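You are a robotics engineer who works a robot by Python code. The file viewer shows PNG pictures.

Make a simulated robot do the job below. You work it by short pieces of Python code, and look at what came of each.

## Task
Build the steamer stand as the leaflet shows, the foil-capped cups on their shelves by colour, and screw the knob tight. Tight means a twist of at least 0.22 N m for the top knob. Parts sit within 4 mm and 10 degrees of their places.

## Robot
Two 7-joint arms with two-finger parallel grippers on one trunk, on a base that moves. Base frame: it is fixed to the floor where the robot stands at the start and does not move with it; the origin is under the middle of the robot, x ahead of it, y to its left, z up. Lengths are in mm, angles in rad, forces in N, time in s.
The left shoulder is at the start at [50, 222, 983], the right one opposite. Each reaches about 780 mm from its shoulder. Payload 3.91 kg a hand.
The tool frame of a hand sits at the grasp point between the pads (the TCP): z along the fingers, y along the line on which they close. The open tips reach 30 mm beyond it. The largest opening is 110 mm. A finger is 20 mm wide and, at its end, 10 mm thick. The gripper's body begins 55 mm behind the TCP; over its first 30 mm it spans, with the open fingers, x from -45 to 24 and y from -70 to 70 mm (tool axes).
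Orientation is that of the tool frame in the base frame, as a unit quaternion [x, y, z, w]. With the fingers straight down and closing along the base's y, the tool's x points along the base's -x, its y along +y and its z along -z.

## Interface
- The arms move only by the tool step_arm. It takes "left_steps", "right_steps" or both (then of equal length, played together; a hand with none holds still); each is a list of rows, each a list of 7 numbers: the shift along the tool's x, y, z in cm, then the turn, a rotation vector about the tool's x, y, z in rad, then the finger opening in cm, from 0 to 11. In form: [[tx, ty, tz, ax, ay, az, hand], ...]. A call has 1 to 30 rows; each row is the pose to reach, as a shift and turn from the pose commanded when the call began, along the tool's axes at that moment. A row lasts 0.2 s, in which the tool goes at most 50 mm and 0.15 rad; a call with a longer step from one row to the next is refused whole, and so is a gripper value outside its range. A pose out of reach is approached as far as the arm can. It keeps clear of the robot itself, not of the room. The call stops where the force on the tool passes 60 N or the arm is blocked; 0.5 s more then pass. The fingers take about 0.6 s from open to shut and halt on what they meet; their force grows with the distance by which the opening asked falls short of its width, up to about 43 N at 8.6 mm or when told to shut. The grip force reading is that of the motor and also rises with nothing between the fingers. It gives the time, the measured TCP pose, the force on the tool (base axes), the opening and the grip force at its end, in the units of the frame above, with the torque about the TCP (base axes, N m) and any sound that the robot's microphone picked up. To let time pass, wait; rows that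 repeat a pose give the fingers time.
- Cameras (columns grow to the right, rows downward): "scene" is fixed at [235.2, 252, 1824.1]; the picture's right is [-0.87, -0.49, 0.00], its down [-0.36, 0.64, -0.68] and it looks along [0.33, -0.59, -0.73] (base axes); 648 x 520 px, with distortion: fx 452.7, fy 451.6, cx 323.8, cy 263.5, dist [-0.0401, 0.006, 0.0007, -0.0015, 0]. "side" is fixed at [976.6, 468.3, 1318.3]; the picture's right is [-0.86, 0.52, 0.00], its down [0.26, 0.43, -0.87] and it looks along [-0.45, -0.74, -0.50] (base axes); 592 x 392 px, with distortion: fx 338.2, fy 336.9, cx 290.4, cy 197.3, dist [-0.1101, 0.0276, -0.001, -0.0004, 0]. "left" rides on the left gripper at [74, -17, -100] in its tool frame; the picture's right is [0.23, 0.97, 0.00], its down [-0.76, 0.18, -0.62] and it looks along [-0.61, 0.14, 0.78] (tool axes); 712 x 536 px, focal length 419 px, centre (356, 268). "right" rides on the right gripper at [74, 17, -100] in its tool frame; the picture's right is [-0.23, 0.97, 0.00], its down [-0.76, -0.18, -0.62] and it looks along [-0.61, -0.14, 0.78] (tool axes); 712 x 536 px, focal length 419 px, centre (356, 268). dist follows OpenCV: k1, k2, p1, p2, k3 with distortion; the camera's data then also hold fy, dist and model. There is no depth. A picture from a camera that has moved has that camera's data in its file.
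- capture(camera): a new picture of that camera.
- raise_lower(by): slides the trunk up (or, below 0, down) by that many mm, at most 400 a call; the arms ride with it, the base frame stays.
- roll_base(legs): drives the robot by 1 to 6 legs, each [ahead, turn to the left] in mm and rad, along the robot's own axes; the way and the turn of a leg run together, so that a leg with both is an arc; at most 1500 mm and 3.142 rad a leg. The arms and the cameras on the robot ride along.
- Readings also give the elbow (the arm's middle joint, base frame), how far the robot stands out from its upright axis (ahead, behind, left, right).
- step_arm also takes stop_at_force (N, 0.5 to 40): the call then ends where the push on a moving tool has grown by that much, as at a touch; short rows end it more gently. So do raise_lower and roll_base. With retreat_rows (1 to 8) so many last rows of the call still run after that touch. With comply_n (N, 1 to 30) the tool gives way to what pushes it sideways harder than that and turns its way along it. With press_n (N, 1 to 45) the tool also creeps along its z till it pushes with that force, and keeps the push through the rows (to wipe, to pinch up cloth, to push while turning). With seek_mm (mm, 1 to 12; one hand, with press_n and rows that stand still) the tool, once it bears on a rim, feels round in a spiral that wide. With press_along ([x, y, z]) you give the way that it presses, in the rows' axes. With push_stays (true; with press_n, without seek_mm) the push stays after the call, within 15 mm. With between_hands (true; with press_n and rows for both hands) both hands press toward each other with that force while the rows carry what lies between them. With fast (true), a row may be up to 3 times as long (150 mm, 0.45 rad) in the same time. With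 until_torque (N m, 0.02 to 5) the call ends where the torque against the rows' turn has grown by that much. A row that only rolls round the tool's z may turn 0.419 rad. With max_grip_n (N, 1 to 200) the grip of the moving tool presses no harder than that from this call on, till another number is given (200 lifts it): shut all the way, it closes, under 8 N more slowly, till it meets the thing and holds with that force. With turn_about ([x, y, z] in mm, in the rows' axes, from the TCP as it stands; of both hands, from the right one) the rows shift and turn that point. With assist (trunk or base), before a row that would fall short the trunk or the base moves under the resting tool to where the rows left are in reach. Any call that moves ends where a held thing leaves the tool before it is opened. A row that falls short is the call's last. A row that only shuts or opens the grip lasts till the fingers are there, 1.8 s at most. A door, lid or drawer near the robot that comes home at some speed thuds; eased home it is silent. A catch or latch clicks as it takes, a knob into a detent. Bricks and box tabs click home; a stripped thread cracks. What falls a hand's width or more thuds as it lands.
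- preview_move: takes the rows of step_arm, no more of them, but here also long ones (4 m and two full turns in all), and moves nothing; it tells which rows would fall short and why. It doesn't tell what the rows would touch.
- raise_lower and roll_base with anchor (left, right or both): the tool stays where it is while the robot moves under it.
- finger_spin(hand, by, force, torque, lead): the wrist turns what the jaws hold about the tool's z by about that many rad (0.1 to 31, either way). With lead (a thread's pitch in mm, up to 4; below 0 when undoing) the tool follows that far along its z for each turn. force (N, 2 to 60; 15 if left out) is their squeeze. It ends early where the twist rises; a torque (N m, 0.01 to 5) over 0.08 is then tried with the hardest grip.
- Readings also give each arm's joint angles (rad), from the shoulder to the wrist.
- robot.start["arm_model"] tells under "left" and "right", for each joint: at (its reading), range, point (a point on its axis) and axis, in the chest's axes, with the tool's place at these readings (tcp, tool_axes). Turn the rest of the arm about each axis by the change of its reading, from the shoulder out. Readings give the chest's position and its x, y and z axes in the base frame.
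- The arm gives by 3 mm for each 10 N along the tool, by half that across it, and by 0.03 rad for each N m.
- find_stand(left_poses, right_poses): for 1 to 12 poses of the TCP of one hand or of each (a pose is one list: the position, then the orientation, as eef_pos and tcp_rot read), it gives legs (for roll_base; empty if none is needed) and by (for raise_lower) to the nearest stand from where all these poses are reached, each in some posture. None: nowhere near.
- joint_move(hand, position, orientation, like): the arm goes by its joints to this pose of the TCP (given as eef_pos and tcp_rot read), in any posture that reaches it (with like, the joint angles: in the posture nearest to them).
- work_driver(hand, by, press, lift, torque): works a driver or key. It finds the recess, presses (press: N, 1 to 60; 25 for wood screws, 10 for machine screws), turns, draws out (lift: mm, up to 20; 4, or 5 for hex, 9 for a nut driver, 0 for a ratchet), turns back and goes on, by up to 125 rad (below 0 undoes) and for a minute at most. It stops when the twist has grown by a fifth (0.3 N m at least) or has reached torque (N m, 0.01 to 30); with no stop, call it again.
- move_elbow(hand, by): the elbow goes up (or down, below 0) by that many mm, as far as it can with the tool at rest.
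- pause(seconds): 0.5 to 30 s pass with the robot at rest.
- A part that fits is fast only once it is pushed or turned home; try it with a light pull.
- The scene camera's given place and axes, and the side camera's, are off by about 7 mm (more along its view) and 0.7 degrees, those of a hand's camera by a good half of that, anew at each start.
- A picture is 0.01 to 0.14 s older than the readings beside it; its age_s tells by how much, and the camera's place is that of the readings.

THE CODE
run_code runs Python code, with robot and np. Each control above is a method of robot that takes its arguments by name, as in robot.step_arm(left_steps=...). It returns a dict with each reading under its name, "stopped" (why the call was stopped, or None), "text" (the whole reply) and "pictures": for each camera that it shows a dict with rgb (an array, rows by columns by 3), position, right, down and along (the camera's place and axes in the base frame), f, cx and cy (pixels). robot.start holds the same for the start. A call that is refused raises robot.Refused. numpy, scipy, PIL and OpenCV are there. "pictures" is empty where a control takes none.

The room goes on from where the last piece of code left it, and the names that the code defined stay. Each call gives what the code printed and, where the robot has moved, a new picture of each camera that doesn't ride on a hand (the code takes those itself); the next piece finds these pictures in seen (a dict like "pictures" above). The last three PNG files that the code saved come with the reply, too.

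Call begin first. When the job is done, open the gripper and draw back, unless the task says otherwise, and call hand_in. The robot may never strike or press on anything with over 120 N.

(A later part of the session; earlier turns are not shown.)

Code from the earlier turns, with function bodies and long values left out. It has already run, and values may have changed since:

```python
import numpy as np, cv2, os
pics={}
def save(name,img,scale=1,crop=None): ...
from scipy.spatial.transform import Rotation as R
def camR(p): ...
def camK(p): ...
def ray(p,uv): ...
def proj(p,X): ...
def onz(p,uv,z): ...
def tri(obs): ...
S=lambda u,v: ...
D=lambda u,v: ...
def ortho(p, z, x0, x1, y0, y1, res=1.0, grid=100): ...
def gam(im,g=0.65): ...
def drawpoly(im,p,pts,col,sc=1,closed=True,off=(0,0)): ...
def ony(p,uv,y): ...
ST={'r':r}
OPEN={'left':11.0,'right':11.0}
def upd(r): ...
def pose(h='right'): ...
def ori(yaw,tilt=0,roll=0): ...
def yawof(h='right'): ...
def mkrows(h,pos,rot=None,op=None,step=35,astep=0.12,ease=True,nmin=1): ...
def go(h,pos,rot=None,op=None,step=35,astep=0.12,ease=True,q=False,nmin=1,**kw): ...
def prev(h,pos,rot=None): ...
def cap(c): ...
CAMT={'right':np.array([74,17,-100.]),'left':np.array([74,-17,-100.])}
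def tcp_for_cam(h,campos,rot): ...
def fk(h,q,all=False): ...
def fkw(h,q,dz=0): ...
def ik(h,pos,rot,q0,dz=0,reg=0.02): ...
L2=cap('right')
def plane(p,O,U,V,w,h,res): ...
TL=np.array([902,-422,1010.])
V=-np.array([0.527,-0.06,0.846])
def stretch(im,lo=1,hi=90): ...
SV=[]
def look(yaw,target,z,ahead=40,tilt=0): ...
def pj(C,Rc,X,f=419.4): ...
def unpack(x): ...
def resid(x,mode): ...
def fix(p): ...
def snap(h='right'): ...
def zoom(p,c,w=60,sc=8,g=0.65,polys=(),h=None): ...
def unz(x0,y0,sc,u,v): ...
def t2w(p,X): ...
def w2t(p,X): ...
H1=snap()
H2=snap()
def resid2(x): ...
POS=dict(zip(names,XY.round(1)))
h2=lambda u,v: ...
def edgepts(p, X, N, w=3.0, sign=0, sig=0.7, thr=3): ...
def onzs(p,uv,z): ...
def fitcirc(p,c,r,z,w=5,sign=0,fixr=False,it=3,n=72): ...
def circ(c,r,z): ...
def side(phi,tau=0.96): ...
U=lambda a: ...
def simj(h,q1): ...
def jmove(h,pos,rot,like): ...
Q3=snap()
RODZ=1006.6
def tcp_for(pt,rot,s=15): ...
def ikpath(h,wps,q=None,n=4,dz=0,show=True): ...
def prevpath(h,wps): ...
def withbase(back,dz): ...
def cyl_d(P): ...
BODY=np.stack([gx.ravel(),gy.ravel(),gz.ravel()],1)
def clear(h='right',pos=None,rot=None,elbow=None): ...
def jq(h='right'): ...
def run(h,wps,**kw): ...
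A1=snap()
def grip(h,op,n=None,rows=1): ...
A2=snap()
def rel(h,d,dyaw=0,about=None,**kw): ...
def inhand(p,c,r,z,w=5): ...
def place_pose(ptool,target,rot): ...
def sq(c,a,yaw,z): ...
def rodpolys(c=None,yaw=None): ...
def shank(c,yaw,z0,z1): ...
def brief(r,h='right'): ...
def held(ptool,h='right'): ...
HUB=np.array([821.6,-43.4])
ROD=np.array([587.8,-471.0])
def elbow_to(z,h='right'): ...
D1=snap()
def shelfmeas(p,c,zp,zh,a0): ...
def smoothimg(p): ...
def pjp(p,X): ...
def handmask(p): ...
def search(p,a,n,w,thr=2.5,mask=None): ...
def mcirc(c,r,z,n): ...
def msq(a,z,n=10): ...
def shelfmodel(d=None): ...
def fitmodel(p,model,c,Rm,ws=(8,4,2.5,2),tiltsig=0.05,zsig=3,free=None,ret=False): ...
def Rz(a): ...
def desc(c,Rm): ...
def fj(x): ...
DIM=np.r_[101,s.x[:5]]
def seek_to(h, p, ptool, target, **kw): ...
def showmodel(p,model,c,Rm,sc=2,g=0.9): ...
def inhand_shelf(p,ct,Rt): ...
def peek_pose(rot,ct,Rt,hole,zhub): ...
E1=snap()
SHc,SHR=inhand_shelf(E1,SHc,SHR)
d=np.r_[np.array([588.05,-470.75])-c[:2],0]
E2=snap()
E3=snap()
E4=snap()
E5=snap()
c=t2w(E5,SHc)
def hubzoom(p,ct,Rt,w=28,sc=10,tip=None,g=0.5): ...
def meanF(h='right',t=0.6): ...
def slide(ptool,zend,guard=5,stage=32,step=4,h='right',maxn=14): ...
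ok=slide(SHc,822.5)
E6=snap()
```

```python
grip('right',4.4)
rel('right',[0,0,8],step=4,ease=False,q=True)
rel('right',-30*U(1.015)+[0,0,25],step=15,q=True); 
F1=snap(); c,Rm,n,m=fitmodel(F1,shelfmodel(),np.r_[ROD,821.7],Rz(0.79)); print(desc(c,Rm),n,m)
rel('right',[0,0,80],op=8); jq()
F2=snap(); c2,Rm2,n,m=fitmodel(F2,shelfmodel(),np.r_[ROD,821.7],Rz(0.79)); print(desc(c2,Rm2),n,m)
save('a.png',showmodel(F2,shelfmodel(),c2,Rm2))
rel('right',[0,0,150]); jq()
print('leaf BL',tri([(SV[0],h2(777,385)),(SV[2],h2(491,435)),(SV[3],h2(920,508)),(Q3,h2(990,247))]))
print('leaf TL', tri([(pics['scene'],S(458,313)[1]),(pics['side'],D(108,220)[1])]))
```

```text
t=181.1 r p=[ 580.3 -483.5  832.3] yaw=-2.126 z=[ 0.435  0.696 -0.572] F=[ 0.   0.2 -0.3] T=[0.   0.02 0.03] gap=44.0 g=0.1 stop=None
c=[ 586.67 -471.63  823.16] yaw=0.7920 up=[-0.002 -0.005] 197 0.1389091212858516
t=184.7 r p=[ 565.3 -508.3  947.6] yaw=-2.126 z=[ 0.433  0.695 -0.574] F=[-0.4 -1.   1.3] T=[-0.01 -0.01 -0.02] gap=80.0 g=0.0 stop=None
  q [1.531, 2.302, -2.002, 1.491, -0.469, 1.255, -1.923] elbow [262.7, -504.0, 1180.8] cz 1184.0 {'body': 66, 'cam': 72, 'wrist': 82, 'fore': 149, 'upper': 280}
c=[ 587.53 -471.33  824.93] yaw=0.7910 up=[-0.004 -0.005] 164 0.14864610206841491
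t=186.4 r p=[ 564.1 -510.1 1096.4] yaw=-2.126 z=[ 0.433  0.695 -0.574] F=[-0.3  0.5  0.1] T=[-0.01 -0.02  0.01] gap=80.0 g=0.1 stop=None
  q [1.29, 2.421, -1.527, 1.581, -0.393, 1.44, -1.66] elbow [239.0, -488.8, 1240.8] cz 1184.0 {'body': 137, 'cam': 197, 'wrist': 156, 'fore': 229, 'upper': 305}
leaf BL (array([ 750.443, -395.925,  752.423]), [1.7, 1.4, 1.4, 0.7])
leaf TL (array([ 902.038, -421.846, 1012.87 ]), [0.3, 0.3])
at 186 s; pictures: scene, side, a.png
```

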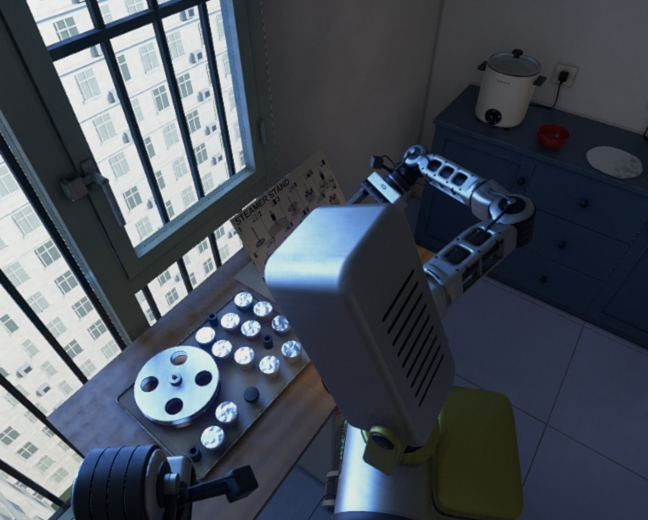

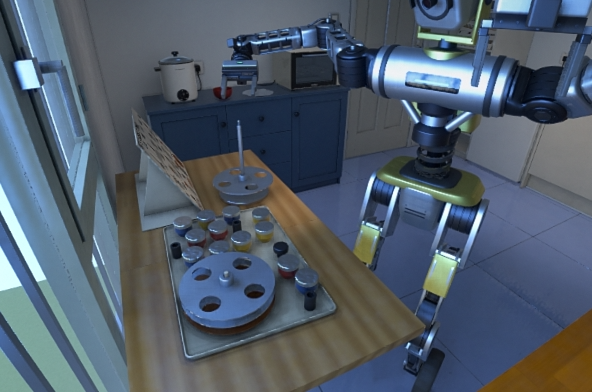

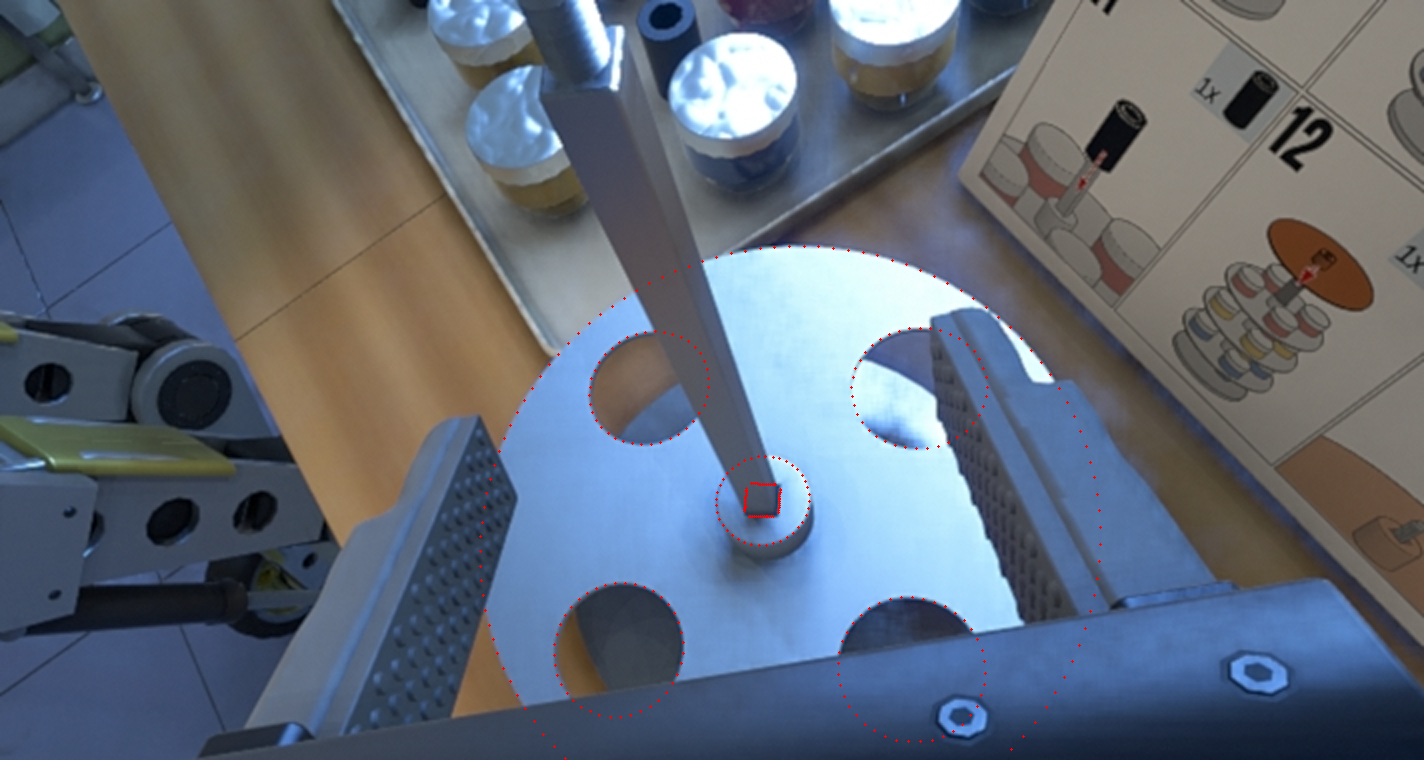

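```python
POS['spD']=fitcirc(D1,onz(D1,h2(369,283),788.8),12.7,788.8)[0]; print(POS['spD'])
for n in ['B4','R4']: print(n,POS[n],fitcirc(D1,POS[n],25.3,797.4),fitcirc(H1,POS[n],25.3,797.4))
POS['K']=tri([(SV[1],h2(567,132)),(SV[4],h2(150,168)),(SV[6],h2(742,548)),(H2,h2(893,536))])[0]; print('knob',POS['K']); POS['K']=POS['K'][:2]
TRAY={n:(POS[n],*((12.8,789) if n.startswith('sp') else (21,786) if n=='K' else (25.8,798))) for n in POS if n!='spA'}
TRAY['stack']=(HUB,102,807); TRAY['peg']=(HUB,15,840)
STAND=[(8,755,1007),(101,750,806),(15,760,824)]
LBL=np.array([750.4,-395,752.4]);LUP=np.array([151,-22,260.]);LRT=np.array([-47.5,-421,0.])
a_,b_=np.meshgrid(np.linspace(0,1,30),np.linspace(0,1,43)); LEAF=LBL+a_.reshape(-1,1)*LUP+b_.reshape(-1,1)*LRT
from scipy.spatial import cKDTree
LT=cKDTree(LEAF)
def tray_d(P,skip=()):
    best=(1e9,None)
    for n,(c,rad,zt) in TRAY.items():
        if n in skip: continue
        a=np.linalg.norm(P[:,:2]-c[:2],axis=1)-rad; b=P[:,2]-zt
        d=np.where((a<0)&(b<0),np.maximum(a,b),np.hypot(np.maximum(a,0),np.maximum(b,0))).min()
        if d<best[0]: best=(round(float(d),1),n)
    return best
def fingerpts(op):
    g=op/2; P=[]
    for s in(-1,1):
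        for x in np.linspace(-10,10,5):
            for z in np.linspace(30,-55,18):
                for y in (g,g+(10 if z>12 else 18)): P.append([x,s*y,z])
    return np.array(P)
def handclear(pos,rot,op,skip=(),h='right'):
    F=pos+rot.apply(fingerpts(op)); B=pos+rot.apply(BODY); t=np.linspace(0,1,8)[:,None]
    Cm=pos+rot.apply(CAMT[h]+t*[-50,0,-45]); W=pos+rot.apply(np.array([0,0,-120])+t*[0,0,-70])
    leaf=min(LT.query(np.vstack([F,B]))[0].min(),LT.query(Cm)[0].min()-24,LT.query(W)[0].min()-52)
    st=min(cyl_d(np.vstack([F,B])).min(),cyl_d(Cm).min()-24,cyl_d(W).min()-52)
    return tray_d(F,skip),min(tray_d(B,skip)[0],tray_d(Cm,skip)[0]-24),round(leaf),round(st)
CT=np.array([-2.5,0,14.]); TILT=0.3; CUPZ=797.4
def pickscan(n,yaws=np.arange(0.6,-4.8,-0.3)):
    q=np.array([-0.4,2.0,0.3,1.9,-1.2,1.3,-2.5])
    for yaw in yaws:
        rot=ori(yaw,TILT); tp=place_pose(CT,np.r_[POS[n],CUPZ],rot)
        q,e,m=ik('right',tp,rot,q); print(n,round(yaw,2),handclear(tp,rot,60,(n,)),round(e),round(m,2),q.round(1),fkw('right',q)[2][3].round())
for n in ['B1','B2','B3','B4']: pickscan(n)
```

```text
[679.315  68.795]
B4 [659.7  18.7] (array([659.202,  22.28 ]), np.float64(25.96615172887647), 63) (array([661.502,  21.383]), np.float64(25.70181445385886), 44)
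R4 [669.6 -46.3] (array([668.711, -42.148]), np.float64(25.96370460842676), 44) (array([669.761, -44.228]), np.float64(26.78677184567792), 21)
knob [ 649.506 -113.191  782.874]
B1 0.6 ((12.3, 'Y1'), 57.5, 59, 54) 0 0.1 [-0.1  1.6 -0.7  1.9 -1.9  0.6 -2.9] [ 475. -494. 1181.]
B1 0.3 ((4.1, 'spB'), 57.5, 59, 43) 0 0.55 [ 0.1  1.6 -0.9  2.  -2.1  0.7 -2.4] [ 474. -495. 1174.]
B1 0.0 ((3.4, 'spB'), 57.5, 63, 35) 0 0.51 [ 0.3  1.5 -1.   2.  -2.3  0.8 -2. ] [ 476. -493. 1163.]
B1 -0.3 ((3.3, 'spB'), 58.3, 72, 32) 0 0.5 [ 0.4  1.5 -1.   2.  -2.3  1.  -1.7] [ 482. -489. 1150.]
B1 -0.6 ((5.6, 'spB'), 59.7, 82, 35) 0 0.52 [ 0.5  1.4 -1.2  2.  -2.3  1.1 -1.4] [ 492. -483. 1139.]
B1 -0.9 ((8.9, 'R1'), 59.3, 91, 35) 0 0.55 [ 0.7  1.4 -1.3  2.  -2.3  1.2 -1.1] [ 504. -474. 1132.]
B1 -1.2 ((7.2, 'R1'), 57.5, 83, 41) 0 0.6 [ 0.8  1.3 -1.4  1.9 -2.2  1.3 -0.9] [ 517. -465. 1128.]
B1 -1.5 ((5.6, 'Y4'), 57.5, 72, 50) 0 0.66 [ 0.9  1.3 -1.5  1.8 -2.1  1.3 -0.6] [ 529. -457. 1126.]
B1 -1.8 ((1.3, 'Y4'), 57.5, 63, 60) 0 0.62 [ 1.   1.3 -1.5  1.8 -2.   1.4 -0.4] [ 538. -450. 1125.]
B1 -2.1 ((-0.5, 'Y4'), 57.5, 59, 71) 0 0.6 [ 1.   1.2 -1.5  1.7 -1.9  1.4 -0.2] [ 543. -446. 1125.]
B1 -2.4 ((5.5, 'Y4'), 57.5, 59, 67) 0 0.6 [ 1.   1.2 -1.5  1.6 -1.8  1.4  0. ] [ 545. -444. 1125.]
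B1 -2.7 ((9.2, 'spB'), 57.5, 53, 56) 0 0.61 [ 1.   1.2 -1.5  1.6 -1.7  1.4  0.2] [ 544. -445. 1124.]
B1 -3.0 ((2.9, 'spB'), 57.5, 55, 47) 0 0.63 [ 1.   1.3 -1.5  1.5 -1.6  1.4  0.4] [ 539. -449. 1124.]
B1 -3.3 ((4.0, 'spB'), 57.5, 32, 38) 0 0.67 [ 0.9  1.3 -1.4  1.5 -1.5  1.3  0.7] [ 532. -454. 1124.]
B1 -3.6 ((2.3, 'spB'), 57.5, 19, 35) 0 0.73 [ 0.8  1.3 -1.3  1.5 -1.5  1.3  0.9] [ 522. -462. 1126.]
B1 -3.9 ((8.2, 'R1'), 57.5, 32, 34) 0 0.81 [ 0.7  1.4 -1.2  1.5 -1.4  1.2  1.1] [ 510. -470. 1129.]
B1 -4.2 ((10.1, 'R1'), 57.5, 55, 33) 0 0.92 [ 0.6  1.4 -1.1  1.6 -1.4  1.1  1.4] [ 497. -479. 1135.]
B1 -4.5 ((-0.1, 'Y4'), 57.5, 60, 37) 0 0.89 [ 0.4  1.5 -1.   1.6 -1.4  1.   1.7] [ 487. -486. 1145.]
B2 0.6 ((12.0, 'R2'), 57.5, 2, 81) 33 0.0 [-1.2  2.1  0.2  1.5 -1.4  0.3 -3. ] [ 588. -404. 1230.]
B2 0.3 ((7.3, 'R2'), 57.5, 2, 88) 15 0.0 [-1.2  2.2  0.1  1.5 -1.   0.2 -3. ] [ 599. -387. 1238.]
B2 0.0 ((4.3, 'R2'), 57.5, 2, 105) 12 0.0 [-1.2  2.3  0.   1.5 -1.   0.2 -2.6] [ 614. -358. 1248.]
B2 -0.3 ((5.8, 'R2'), 57.5, 4, 109) 15 0.0 [-1.2  2.4  0.   1.5 -1.3  0.2 -2. ] [ 619. -346. 1252.]
B2 -0.6 ((15.6, 'R2'), 57.5, 9, 107) 20 0.0 [-1.2  2.4  0.   1.5 -1.4  0.3 -1.6] [ 624. -333. 1256.]
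B2 -0.9 ((3.5, 'Y4'), 57.5, 24, 115) 26 0.0 [-1.2  2.5  0.   1.5 -1.3  0.4 -1.4] [ 628. -322. 1259.]
B2 -1.2 ((-0.5, 'Y4'), 57.5, 37, 126) 34 0.0 [-1.2  2.5  0.   1.5 -1.2  0.5 -1.2] [ 630. -314. 1262.]
B2 -1.5 ((-0.5, 'Y4'), 57.7, 46, 127) 42 0.0 [-1.2  2.5  0.   1.4 -1.   0.5 -1. ] [ 631. -309. 1263.]
B2 -1.8 ((-0.4, 'Y4'), 57.5, 48, 134) 50 0.0 [-1.2  2.5  0.   1.4 -0.9  0.6 -0.8] [ 632. -308. 1263.]
B2 -2.1 ((2.1, 'Y4'), 57.5, 42, 148) 58 0.0 [-1.2  2.5  0.   1.4 -0.8  0.7 -0.6] [ 631. -310. 1263.]
B2 -2.4 ((9.4, 'R2'), 57.5, 28, 159) 64 0.0 [-1.2  2.5  0.   1.3 -0.7  0.7 -0.5] [ 630. -314. 1261.]
B2 -2.7 ((3.5, 'R2'), 57.5, 9, 166) 69 0.0 [-1.2  2.5  0.   1.3 -0.6  0.7 -0.3] [ 628. -321. 1260.]
B2 -3.0 ((6.1, 'R2'), 61.5, 4, 155) 71 0.0 [-1.2  2.4  0.   1.3 -0.5  0.8 -0.1] [ 625. -329. 1257.]
B2 -3.3 ((8.9, 'R2'), 68.1, 2, 142) 72 0.0 [-1.2  2.4  0.   1.3 -0.4  0.8  0.1] [ 622. -338. 1255.]
B2 -3.6 ((15.9, 'R2'), 74.4, -3, 131) 69 0.0 [-1.2  2.4  0.   1.2 -0.3  0.8  0.3] [ 619. -348. 1252.]
B2 -3.9 ((11.8, 'Y4'), 75.4, -18, 127) 64 0.0 [-1.2  2.3  0.   1.2 -0.2  0.7  0.6] [ 615. -357. 1249.]
B2 -4.2 ((2.2, 'Y4'), 70.8, -23, 124) 58 0.0 [-1.2  2.3  0.   1.3 -0.2  0.7  0.8] [ 611. -365. 1246.]
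B2 -4.5 ((-0.4, 'Y4'), 65.3, -22, 111) 49 0.0 [-1.2  2.3  0.   1.3 -0.1  0.6  1. ] [ 608. -371. 1243.]
B3 0.6 ((1.6, 'stack'), 53.4, 124, 177) 38 0.0 [-1.2  2.6  0.1  1.6 -0.9  0.1 -3. ] [ 636. -289. 1268.]
B3 0.3 ((-1.2, 'stack'), 48.5, 133, 197) 37 0.0 [-1.2  2.6  0.1  1.6 -1.2  0.2 -2.5] [ 636. -289. 1268.]
B3 0.0 ((-2.6, 'stack'), 48.5, 143, 207) 40 0.0 [-1.2  2.6  0.2  1.6 -1.5  0.3 -1.9] [ 636. -288. 1268.]
B3 -0.3 ((-1.6, 'stack'), 48.5, 145, 207) 45 0.0 [-1.2  2.6  0.2  1.6 -1.5  0.4 -1.5] [ 636. -287. 1268.]
B3 -0.6 ((4.4, 'stack'), 48.5, 146, 215) 53 0.0 [-1.2  2.6  0.2  1.6 -1.5  0.5 -1.3] [ 636. -287. 1269.]
B3 -0.9 ((9.4, 'R3'), 37.1, 156, 223) 61 0.0 [-1.2  2.6  0.3  1.6 -1.4  0.5 -1.1] [ 636. -286. 1269.]
B3 -1.2 ((-0.5, 'R3'), 26.9, 172, 223) 69 0.0 [-1.2  2.6  0.3  1.6 -1.3  0.6 -0.9] [ 636. -286. 1269.]
B3 -1.5 ((-2.9, 'R3'), 34.6, 191, 231) 77 0.0 [-1.2  2.6  0.3  1.5 -1.2  0.7 -0.7] [ 636. -286. 1269.]
B3 -1.8 ((-1.4, 'R3'), 48.5, 196, 245) 84 0.0 [-1.2  2.6  0.3  1.5 -1.1  0.7 -0.5] [ 636. -286. 1269.]
B3 -2.1 ((-2.8, 'R3'), 48.5, 179, 264) 89 0.0 [-1.2  2.6  0.3  1.5 -1.   0.7 -0.3] [ 636. -286. 1269.]
B3 -2.4 ((-0.6, 'stack'), 48.5, 161, 270) 92 0.0 [-1.2  2.6  0.3  1.4 -0.9  0.7 -0.1] [ 636. -286. 1269.]
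B3 -2.7 ((-3.0, 'stack'), 48.5, 149, 253) 94 0.0 [-1.2  2.6  0.2  1.4 -0.7  0.7  0.1] [ 636. -287. 1269.]
B3 -3.0 ((-1.0, 'stack'), 48.5, 145, 237) 93 0.0 [-1.2  2.6  0.2  1.4 -0.6  0.7  0.2] [ 636. -287. 1268.]
B3 -3.3 ((0.6, 'stack'), 51.6, 147, 226) 90 0.0 [-1.2  2.6  0.2  1.4 -0.4  0.7  0.4] [ 636. -288. 1268.]
B3 -3.6 ((2.5, 'R2'), 59.4, 131, 222) 85 0.0 [-1.2  2.6  0.1  1.4 -0.3  0.7  0.6] [ 636. -288. 1268.]
B3 -3.9 ((1.3, 'R2'), 57.5, 124, 221) 78 0.0 [-1.2  2.6  0.1  1.4 -0.2  0.6  0.8] [ 636. -289. 1268.]
B3 -4.2 ((4.9, 'R3'), 57.5, 104, 210) 70 0.0 [-1.2  2.6  0.1  1.4 -0.1  0.6  1. ] [ 635. -289. 1268.]
B3 -4.5 ((-2.5, 'R3'), 57.5, 88, 206) 62 0.0 [-1.2  2.6  0.   1.4  0.   0.5  1.2] [ 635. -290. 1267.]
B4 0.6 ((-0.5, 'R4'), 57.5, 357, 315) 88 0.0 [-1.2  2.6  0.5  2.1 -2.2  0.5 -1.6] [ 636. -282. 1272.]
B4 0.3 ((-0.8, 'R4'), 58.4, 367, 315) 96 0.0 [-1.2  2.6  0.5  2.1 -2.2  0.5 -1.3] [ 636. -281. 1272.]
B4 0.0 ((-0.8, 'R4'), 63.8, 369, 323) 105 0.0 [-1.2  2.6  0.6  2.1 -2.1  0.6 -1.1] [ 636. -281. 1272.]
B4 -0.3 ((-0.3, 'R4'), 69.3, 372, 329) 113 0.0 [-1.2  2.6  0.6  2.1 -2.   0.7 -0.9] [ 636. -281. 1273.]
B4 -0.6 ((-0.2, 'spD'), 69.7, 382, 330) 121 0.0 [-1.2  2.6  0.6  2.1 -1.9  0.7 -0.6] [ 636. -280. 1273.]
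B4 -0.9 ((5.3, 'spD'), 66.8, 398, 338) 127 0.0 [-1.2  2.6  0.6  2.1 -1.8  0.7 -0.4] [ 636. -280. 1273.]
B4 -1.2 ((15.8, 'spD'), 66.5, 409, 352) 132 0.0 [-1.2  2.6  0.6  2.1 -1.7  0.7 -0.2] [ 636. -280. 1274.]
B4 -1.5 ((24.8, 'spD'), 62.0, 409, 370) 134 0.0 [-1.2  2.6  0.6  2.  -1.6  0.7 -0. ] [ 636. -280. 1274.]
B4 -1.8 ((23.0, 'stack'), 52.9, 393, 379) 134 0.0 [-1.2  2.6  0.6  2.  -1.4  0.7  0.2] [ 636. -280. 1273.]
B4 -2.1 ((13.4, 'R4'), 48.5, 379, 360) 132 0.0 [-1.2  2.6  0.6  2.  -1.3  0.7  0.4] [ 636. -280. 1273.]
B4 -2.4 ((2.9, 'R4'), 48.5, 371, 343) 127 0.0 [-1.2  2.6  0.6  1.9 -1.2  0.7  0.6] [ 636. -280. 1273.]
B4 -2.7 ((-1.8, 'R4'), 48.5, 370, 332) 121 0.0 [-1.2  2.6  0.6  1.9 -1.2  0.6  0.8] [ 636. -281. 1273.]
B4 -3.0 ((-0.5, 'R4'), 48.7, 365, 329) 113 0.0 [-1.2  2.6  0.6  1.9 -1.1  0.6  1.1] [ 636. -281. 1272.]
B4 -3.3 ((-1.7, 'R4'), 42.900000000000006, 355, 329) 105 0.0 [-1.2  2.6  0.5  1.9 -1.   0.5  1.3] [ 636. -281. 1272.]
B4 -3.6 ((-0.5, 'R4'), 49.2, 341, 318) 96 0.0 [-1.2  2.6  0.5  1.9 -1.   0.5  1.6] [ 636. -282. 1272.]
B4 -3.9 ((0.1, 'spD'), 50.1, 322, 311) 88 0.0 [-1.2  2.6  0.5  1.9 -1.   0.4  1.9] [ 636. -282. 1272.]
B4 -4.2 ((9.4, 'spD'), 48.5, 313, 288) 82 0.0 [-1.2  2.6  0.5  2.  -1.2  0.3  2.3] [ 636. -282. 1271.]
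B4 -4.5 ((20.1, 'spD'), 48.5, 316, 275) 77 0.0 [-1.2  2.6  0.5  2.  -1.4  0.3  2.8] [ 636. -282. 1271.]
at 186 s; pictures: none, as the robot has not moved
```

```python
c=fitcirc(A1,POS['B1'],25.4,CUPZ)[0]; c3=fitcirc(A1,POS['Y3'],25.4,CUPZ)[0]; c4=fitcirc(A1,POS['Y2'],25.4,CUPZ)[0]
def cuppolys(c): return [(circ(c,25.4,CUPZ),(255,0,0)),(circ(c,25,771),(0,255,0)),(circ(c,20,753.5),(255,255,0))]
save('a.png',np.hstack([zoom(A2,(415,45),80,5,h=55,g=0.55,polys=cuppolys(POS['B1'])),zoom(A2,(415,45),80,5,h=55,g=0.55)]))
save('b.png',np.hstack([zoom(A1,pjp(A1,np.r_[c3,775])[0],65,6,g=0.55,polys=cuppolys(c3)),zoom(A1,pjp(A1,np.r_[c4,775])[0],65,6,g=0.55)]))
save('c.png',zoom(L2,pjp(L2,TL+np.array([-0.112,-0.994,0])*153+V*124)[0],25,14))
```

```text
at 186 s; pictures: a.png, b.png, c.png
```

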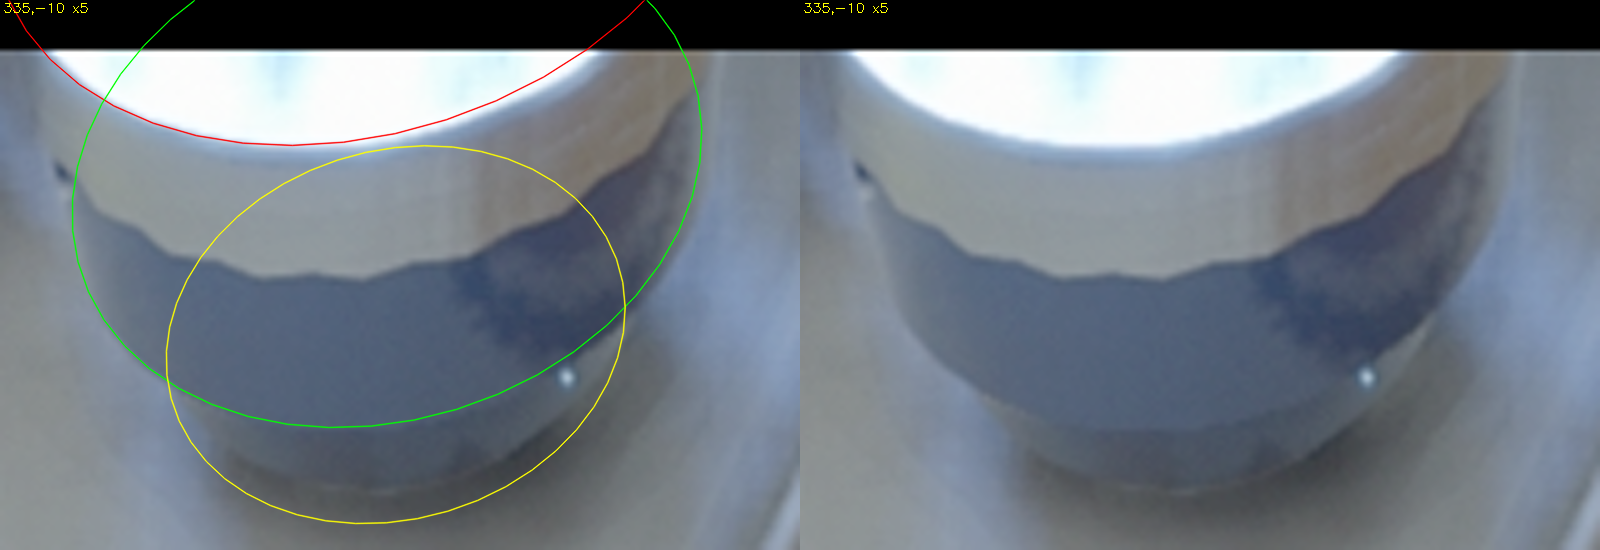

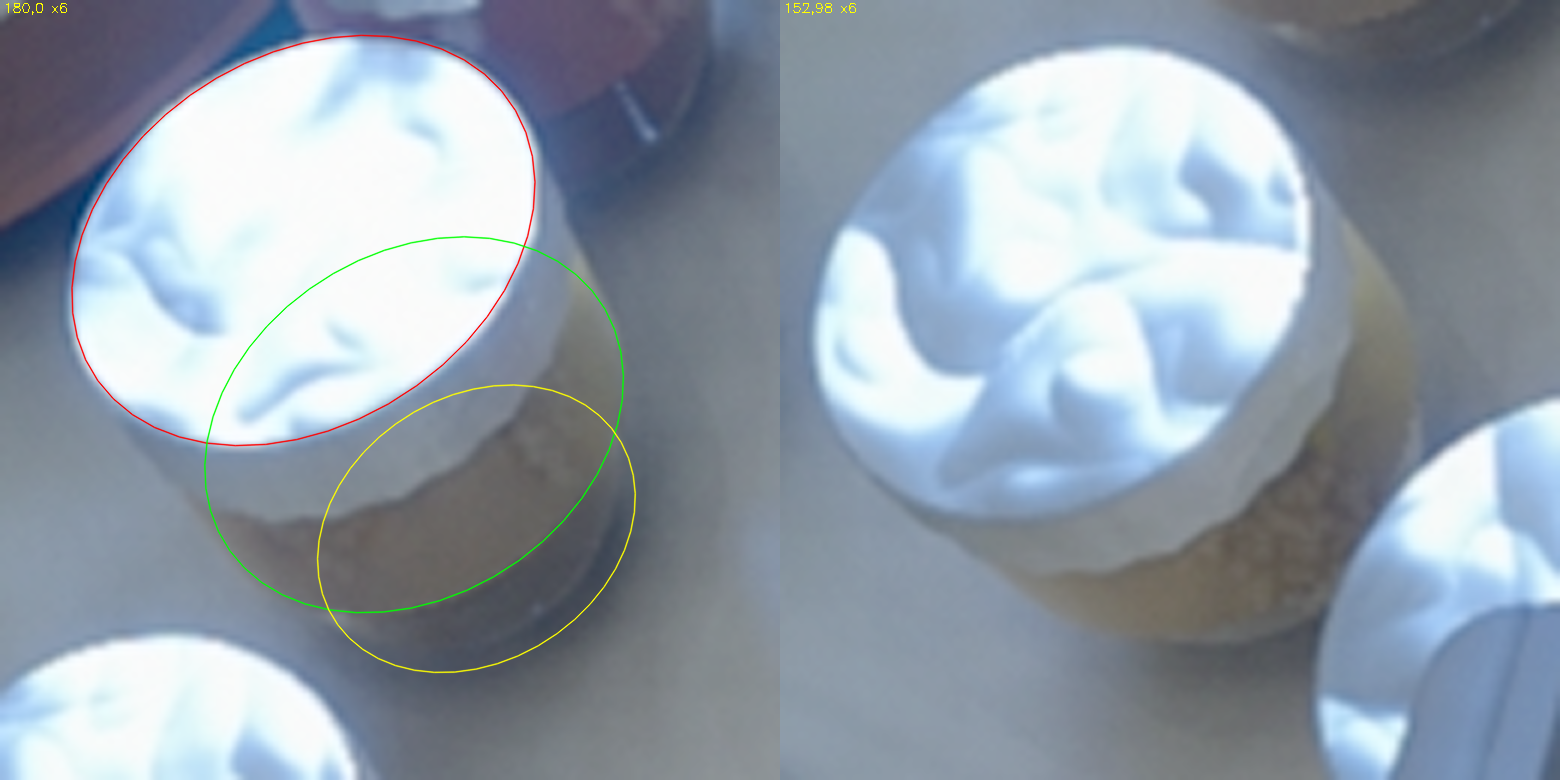

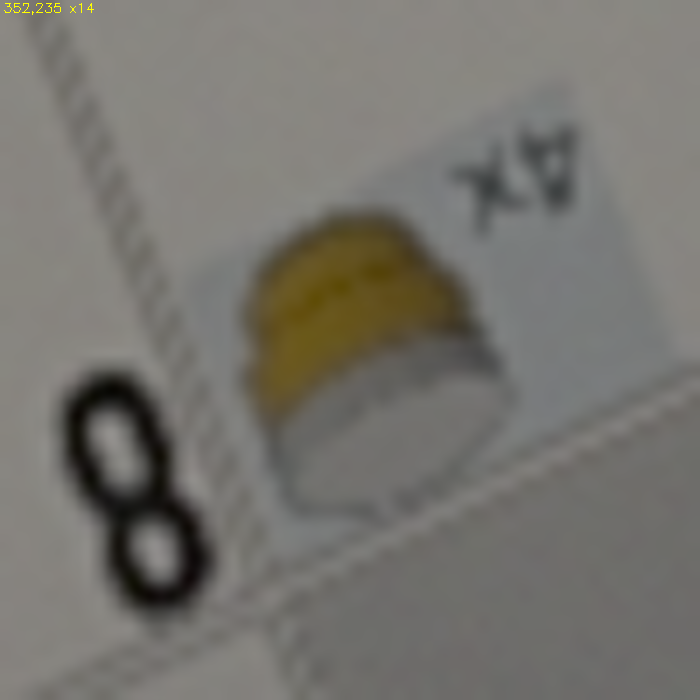

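```python
CT=np.array([-2.8,0,12.])
def ok_r(r): return not(r['stopped'] or 'out of reach' in r['text'])
def keep_elbow(minc=75,h='right',zmin=None):
    c=clear(h); E=ST['r'][h+'_elbow']
    if min(c['fore'],c['upper'])<minc or (zmin and E[2]<zmin):
        by=max(40,(zmin or 0)-E[2]+10)
        r=upd(robot.move_elbow(hand=h,by=float(by))); print('   elbow up',E,'->',r[h+'_elbow'],clear(h))
def travel(pos,yaw,tilt,h='right',chunk=110,zmin=None,step=30,minc=75):
    # straight line, yaw interpolated as an unwrapped number
    p0,r0=pose(h); y0=CUR['yaw']+((yawof(h)-CUR['yaw']+np.pi)%(2*np.pi)-np.pi); z=r0.as_matrix()[:,2]; t0=np.arctan2(z@U(y0),-z[2])
    pos=np.array(pos,float); n=max(1,int(np.ceil(max(np.linalg.norm(pos-p0)/chunk,abs(yaw-y0)/0.9,abs(tilt-t0)/0.5))))
    for t in np.linspace(0,1,n+1)[1:]:
        r=go(h,p0+(pos-p0)*t,ori(y0+(yaw-y0)*t,t0+(tilt-t0)*t),step=step,q=True); CUR['yaw']=y0+(yaw-y0)*t
        if not ok_r(r): brief(r,h); jq(h); raise RuntimeError('travel halted')
        keep_elbow(minc,h,zmin)
    brief(ST['r'],h); jq(h)
CUR={'yaw':-2.126}
travel([640,-380,1100],-1.5,0.0,zmin=1200)
yaw=-0.95; rot=ori(yaw,TILT); tp=place_pose(CT,np.r_[POS['B1'],CUPZ],rot)
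OPEN['right']=6.1
travel(tp+[0,0,200],yaw,TILT,zmin=1200)
travel(tp+[0,0,55],yaw,TILT,zmin=1150)
G1=snap(); f=fitcirc(G1,POS['B1'],25.4,CUPZ,w=7); print(f,POS['B1'])
save('a.png',zoom(G1,(356,180),356,2,h=180,g=0.8,polys=[(circ(f[0],25.4,CUPZ),(255,0,0))]))
```

```text
t=190.1 r p=[ 641.1 -378.6 1100.8] yaw=-1.503 z=[ 0.004 -0.001 -1.   ] F=[-0.3  0.2 -0.5] T=[-0.04  0.02  0.01] gap=80.0 g=0.1 stop=None
  q [0.565, 2.197, -0.602, 2.032, -1.077, 1.396, -1.223] elbow [371.5, -478.7, 1330.6] cz 1184.0 {'body': 152, 'cam': 234, 'wrist': 183, 'fore': 250, 'upper': 292}
t=193.0 r p=[ 691.8 -317.  1008.7] yaw=-0.948 z=[ 0.169 -0.247 -0.954] F=[-0.4 -0.2  0.1] T=[ 0.01 -0.02 -0.02] gap=61.0 g=0.0 stop=None
  q [-0.033, 1.901, -0.127, 2.183, -1.676, 1.36, -1.197] elbow [477.0, -474.8, 1273.6] cz 1183.5 {'body': 123, 'cam': 231, 'wrist': 173, 'fore': 194, 'upper': 224}
t=195.8 r p=[ 690.8 -315.5  862.1] yaw=-0.951 z=[ 0.176 -0.242 -0.954] F=[ 0.3 -0.2 -0.1] T=[ 0.02 -0.02 -0.03] gap=61.0 g=0.0 stop=None
  q [-0.873, 1.911, 0.202, 2.059, -2.032, 1.014, -0.92] elbow [538.4, -450.0, 1234.7] cz 1183.5 {'body': 103, 'cam': 176, 'wrist': 141, 'fore': 118, 'upper': 174}
(array([ 695.494, -323.574]), np.float64(25.358445282462203), 59) [ 695.1 -321.5]
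at 196 s; pictures: scene, side, a.png
```

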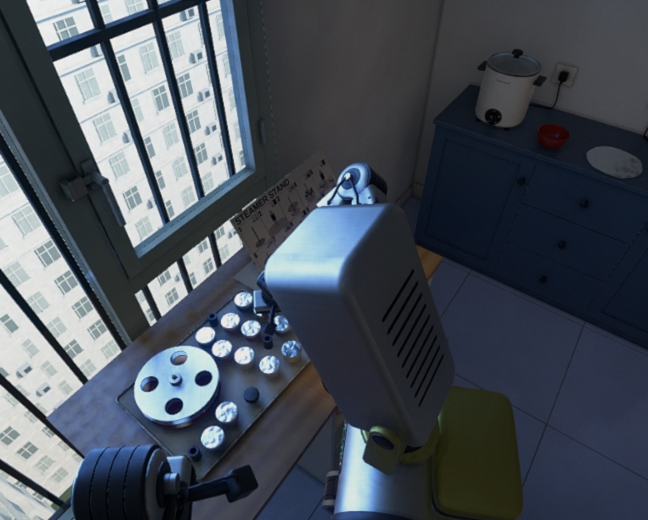

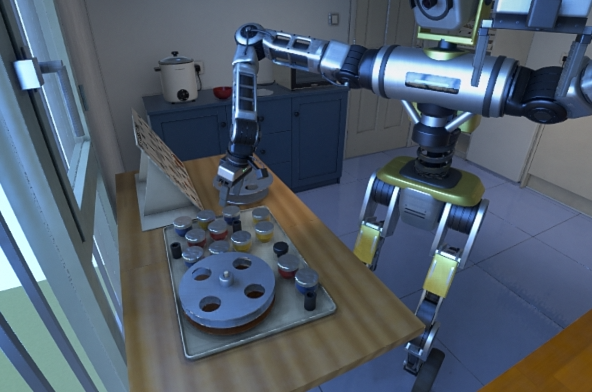

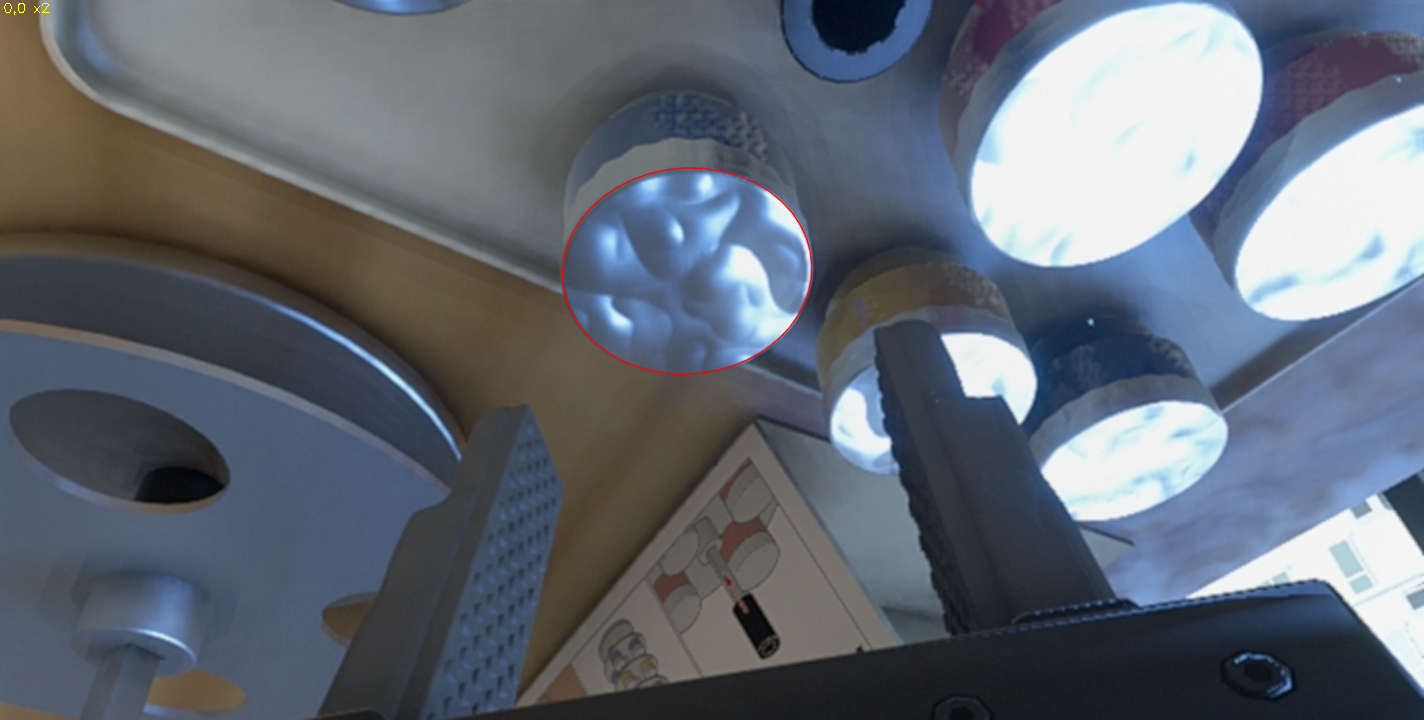

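```python
def blend(meas,prior,yaw,wl=0.9,wa=0.4):
    d=np.array(meas[:2])-prior[:2]; u=U(yaw)[:2]; v=U(yaw+np.pi/2)[:2]; return prior[:2]+wa*(d@u)*u+wl*(d@v)*v
def cup_down(n,p,f,yaw):
    c=blend(f[0],POS[n],yaw); d=np.r_[c,CUPZ]-t2w(p,CT)
    r=rel('right',d+[0,0,26],step=12,q=True); assert ok_r(r),r['text']
    r=rel('right',[0,0,-26],step=4,ease=False,stop_at_force=4); jq(); assert ok_r(r)
    p=snap(); f=fitcirc(p,c,25.4,CUPZ,w=7); ct=w2t(p,np.r_[f[0],CUPZ]); print('  cup in tool',ct,f)
    if abs(ct[1])>0.8: rel('right',pose()[1].apply([0,np.clip(ct[1],-2,2),0]),q=True)
    return p
def cup_in_hand(p,ct0=CT):
    c,Rm,n,m=fitmodel(p,mcirc((0,0),CUPR,0,90),t2w(p,ct0),R.identity(),tiltsig=0.002,zsig=0.7)
    print('  held cup',w2t(p,c).round(2),n,round(m,2)); return w2t(p,c)
CUPR=25.4
G2=cup_down('B1',G1,f,yaw)
grip('right',0,n=14,rows=2)
G3=snap(); print(fitcirc(G3,POS['B1'],25.4,CUPZ,w=7))
r=rel('right',[0,0,12],step=3,ease=False); r=rel('right',[0,0,60],step=15); print(meanF())
G4=snap(); ct=cup_in_hand(G4); cup_in_hand(G3)
save('a.png',np.hstack([zoom(p,(356,190),150,2,h=150,g=0.8,polys=[(circ(t2w(p,ct),25.4,t2w(p,ct)[2]),(255,0,0))]) for p in (G3,G4)]))
```

```text
t=199.0 r p=[ 689.2 -317.8  806.8] yaw=-0.949 z=[ 0.177 -0.24  -0.955] F=[0.5 0.2 0.2] T=[ 0.   -0.01  0.  ] gap=61.0 g=0.0 stop=None
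  q [-1.119, 2.096, 0.19, 1.958, -2.121, 0.784, -0.703] elbow [582.5, -408.7, 1233.7] cz 1181.4 {'body': 60, 'cam': 143, 'wrist': 99, 'fore': 113, 'upper': 175}
  cup in tool [-3.998  1.22  11.742] (array([ 695.244, -323.148]), np.float64(25.23921934996758), 55)
t=200.9 r p=[ 691.1 -318.1  808.2] yaw=-0.950 z=[ 0.171 -0.243 -0.955] F=[0.7 0.3 0.3] T=[-0.01 -0.01 -0.03] gap=50.9 g=12.5 stop=None
(array([ 695.485, -324.104]), np.float64(25.38676722843015), 51)
t=202.0 r p=[ 690.  -315.2  817.8] yaw=-0.952 z=[ 0.171 -0.242 -0.955] F=[ 0.5  0.9 -1.5] T=[ 0.03 -0.01  0.01] gap=50.9 g=12.8 stop=None
t=203.7 r p=[ 690.4 -316.6  878.5] yaw=-0.950 z=[ 0.171 -0.243 -0.955] F=[-0.8  0.1 -1.1] T=[ 0.03 -0.06 -0.01] gap=50.9 g=12.0 stop=None
(array([ 0.4,  0.9, -1.2]), array([ 0.04,  0.01, -0.01]))
  held cup [-3.49  0.23 12.2 ] 53 0.28
  held cup [-3.19  0.08 12.12] 48 0.19
at 204 s; pictures: scene, side, a.png
```

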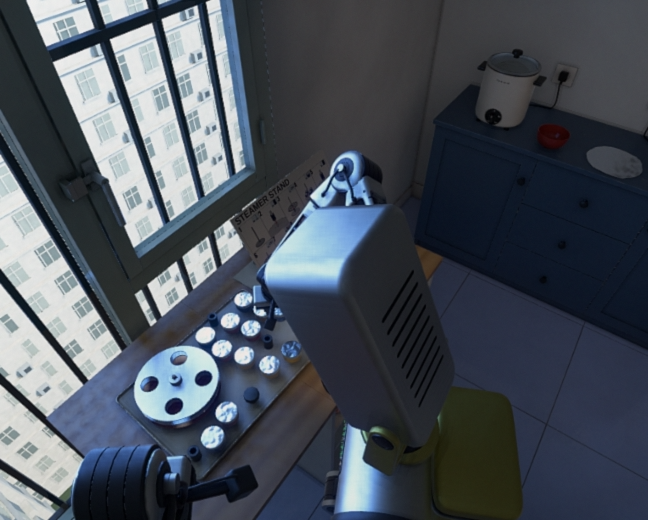

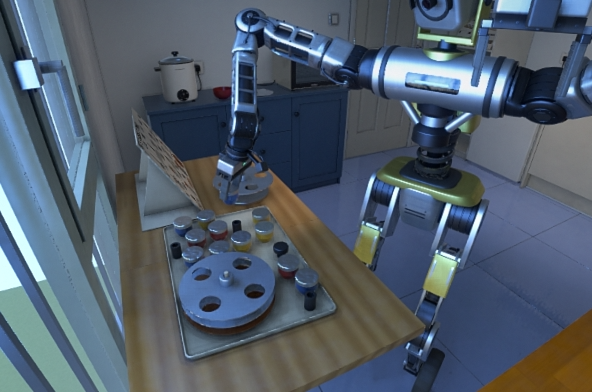

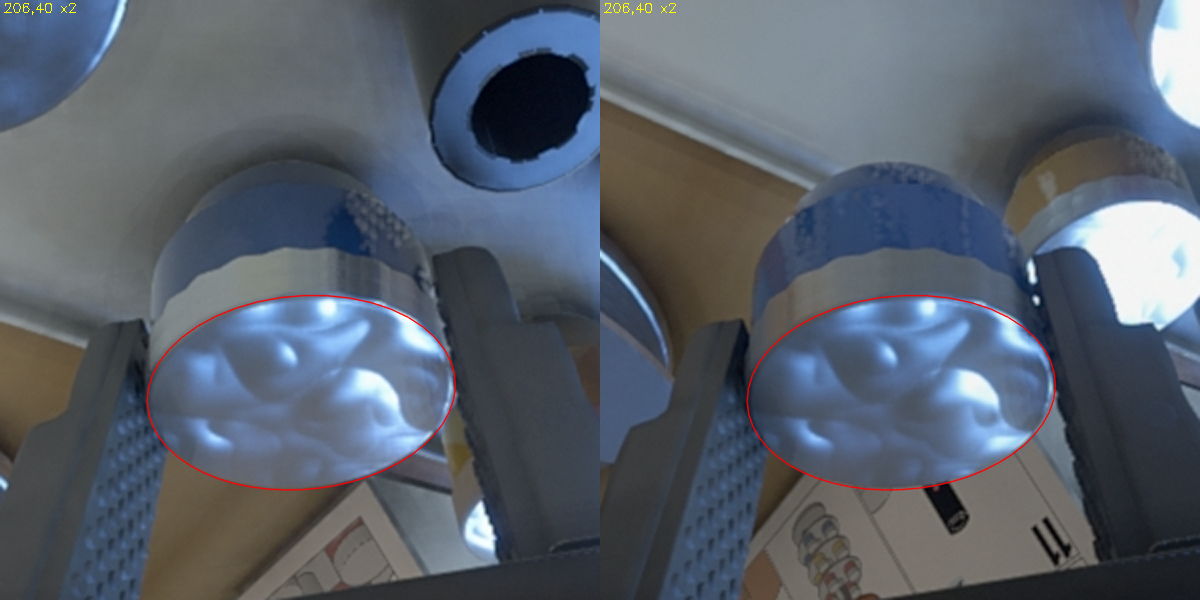

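```python
TRAY.pop('B1')
SHELF={'c':np.array([587.6,-471.2,823.0]),'yaw':0.791}
def holepos(k,c=None,yaw=None):   # k: 0 N(+y), 1 W(-x), 2 S(-y), 3 E(+x)
    c=SHELF['c'] if c is None else c; yaw=SHELF['yaw'] if yaw is None else yaw
    return c+DIM[2]*U(yaw+np.pi/4+k*np.pi/2)+[0,0,-DIM[3]]
_handmask=handmask
def handmask(p):
    m=_handmask(p)
    for P in p.get('occ',[]):
        Xc=(P-p['position'])@np.array(p['along'])
        P=P[Xc>8]
        if len(P)>2: cv2.fillConvexPoly(m,cv2.convexHull(np.clip(np.round(pjp(p,P)),-3000,3000).astype(np.int32)),1)
    return m
def cupvol(top): return np.vstack([circ(top,27,top[2]+1),circ(top,27,top[2]-27),circ(top,20,top[2]-45)])
FILLED=[]
def look_shelf(ct=None):
    p=snap(); c=SHELF['c']
    p['occ']=[np.vstack([circ(c,8.5,z) for z in np.linspace(c[2],1007,12)])]+[cupvol(holepos(k)+[0,0,26.5])[:96] for k in FILLED]
    if ct is not None: p['occ'].append(cupvol(t2w(p,ct)))
    P,T=shelfmodel(); keep=np.arange(len(P))<320
    c,Rm,n,m=fitmodel(p,(P[keep],T[keep]),c,Rz(SHELF['yaw']),ws=(6,3,2),tiltsig=0.003,zsig=1.0); print('  shelf',desc(c,Rm),n,round(m,2))
    return p,c,Rm
yaw=-1.45; rot=ori(yaw,TILT); hp=holepos(0); tp=place_pose(ct,hp+[0,0,26.4],rot)
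travel([670,-330,930],-1.2,TILT,zmin=1200,step=25)
travel(tp+[0,0,75],yaw,TILT,zmin=1200,step=20)
travel(tp+[0,0,45],yaw,TILT,step=15)
I1,c,Rm=look_shelf(ct)
save('a.png',showmodel(I1,shelfmodel(),c,Rm))
```

```text
t=205.8 r p=[ 671.  -330.7  931.6] yaw=-1.196 z=[ 0.111 -0.27  -0.957] F=[-0.4  0.2 -0.7] T=[0.04 0.04 0.04] gap=50.9 g=11.9 stop=None
  q [-0.346, 2.049, -0.201, 2.185, -1.768, 1.038, -0.808] elbow [509.1, -448.2, 1300.9] cz 1181.4 {'body': 85, 'cam': 195, 'wrist': 130, 'fore': 162, 'upper': 237}
t=207.7 r p=[ 584.2 -399.   916.8] yaw=-1.448 z=[ 0.035 -0.295 -0.955] F=[ 0.8  0.6 -1. ] T=[0.01 0.04 0.  ] gap=50.9 g=12.3 stop=None
  q [-0.031, 2.183, -0.806, 2.34, -1.897, 0.808, -0.585] elbow [462.2, -448.8, 1339.8] cz 1181.4 {'body': 37, 'cam': 113, 'wrist': 50, 'fore': 103, 'upper': 274}
t=208.8 r p=[ 588.4 -397.2  887.3] yaw=-1.457 z=[ 0.031 -0.295 -0.955] F=[-0.1 -0.4 -0.9] T=[0.02 0.01 0.  ] gap=50.9 g=12.4 stop=None
  q [-0.091, 2.061, -0.778, 2.29, -1.998, 0.855, -0.518] elbow [476.3, -465.3, 1310.8] cz 1181.4 {'body': 38, 'cam': 110, 'wrist': 49, 'fore': 88, 'upper': 251}
  shelf c=[ 587.73 -472.64  821.7 ] yaw=0.7886 up=[ 0.002 -0.004] 133 0.16
at 209 s; pictures: scene, side, a.png
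```

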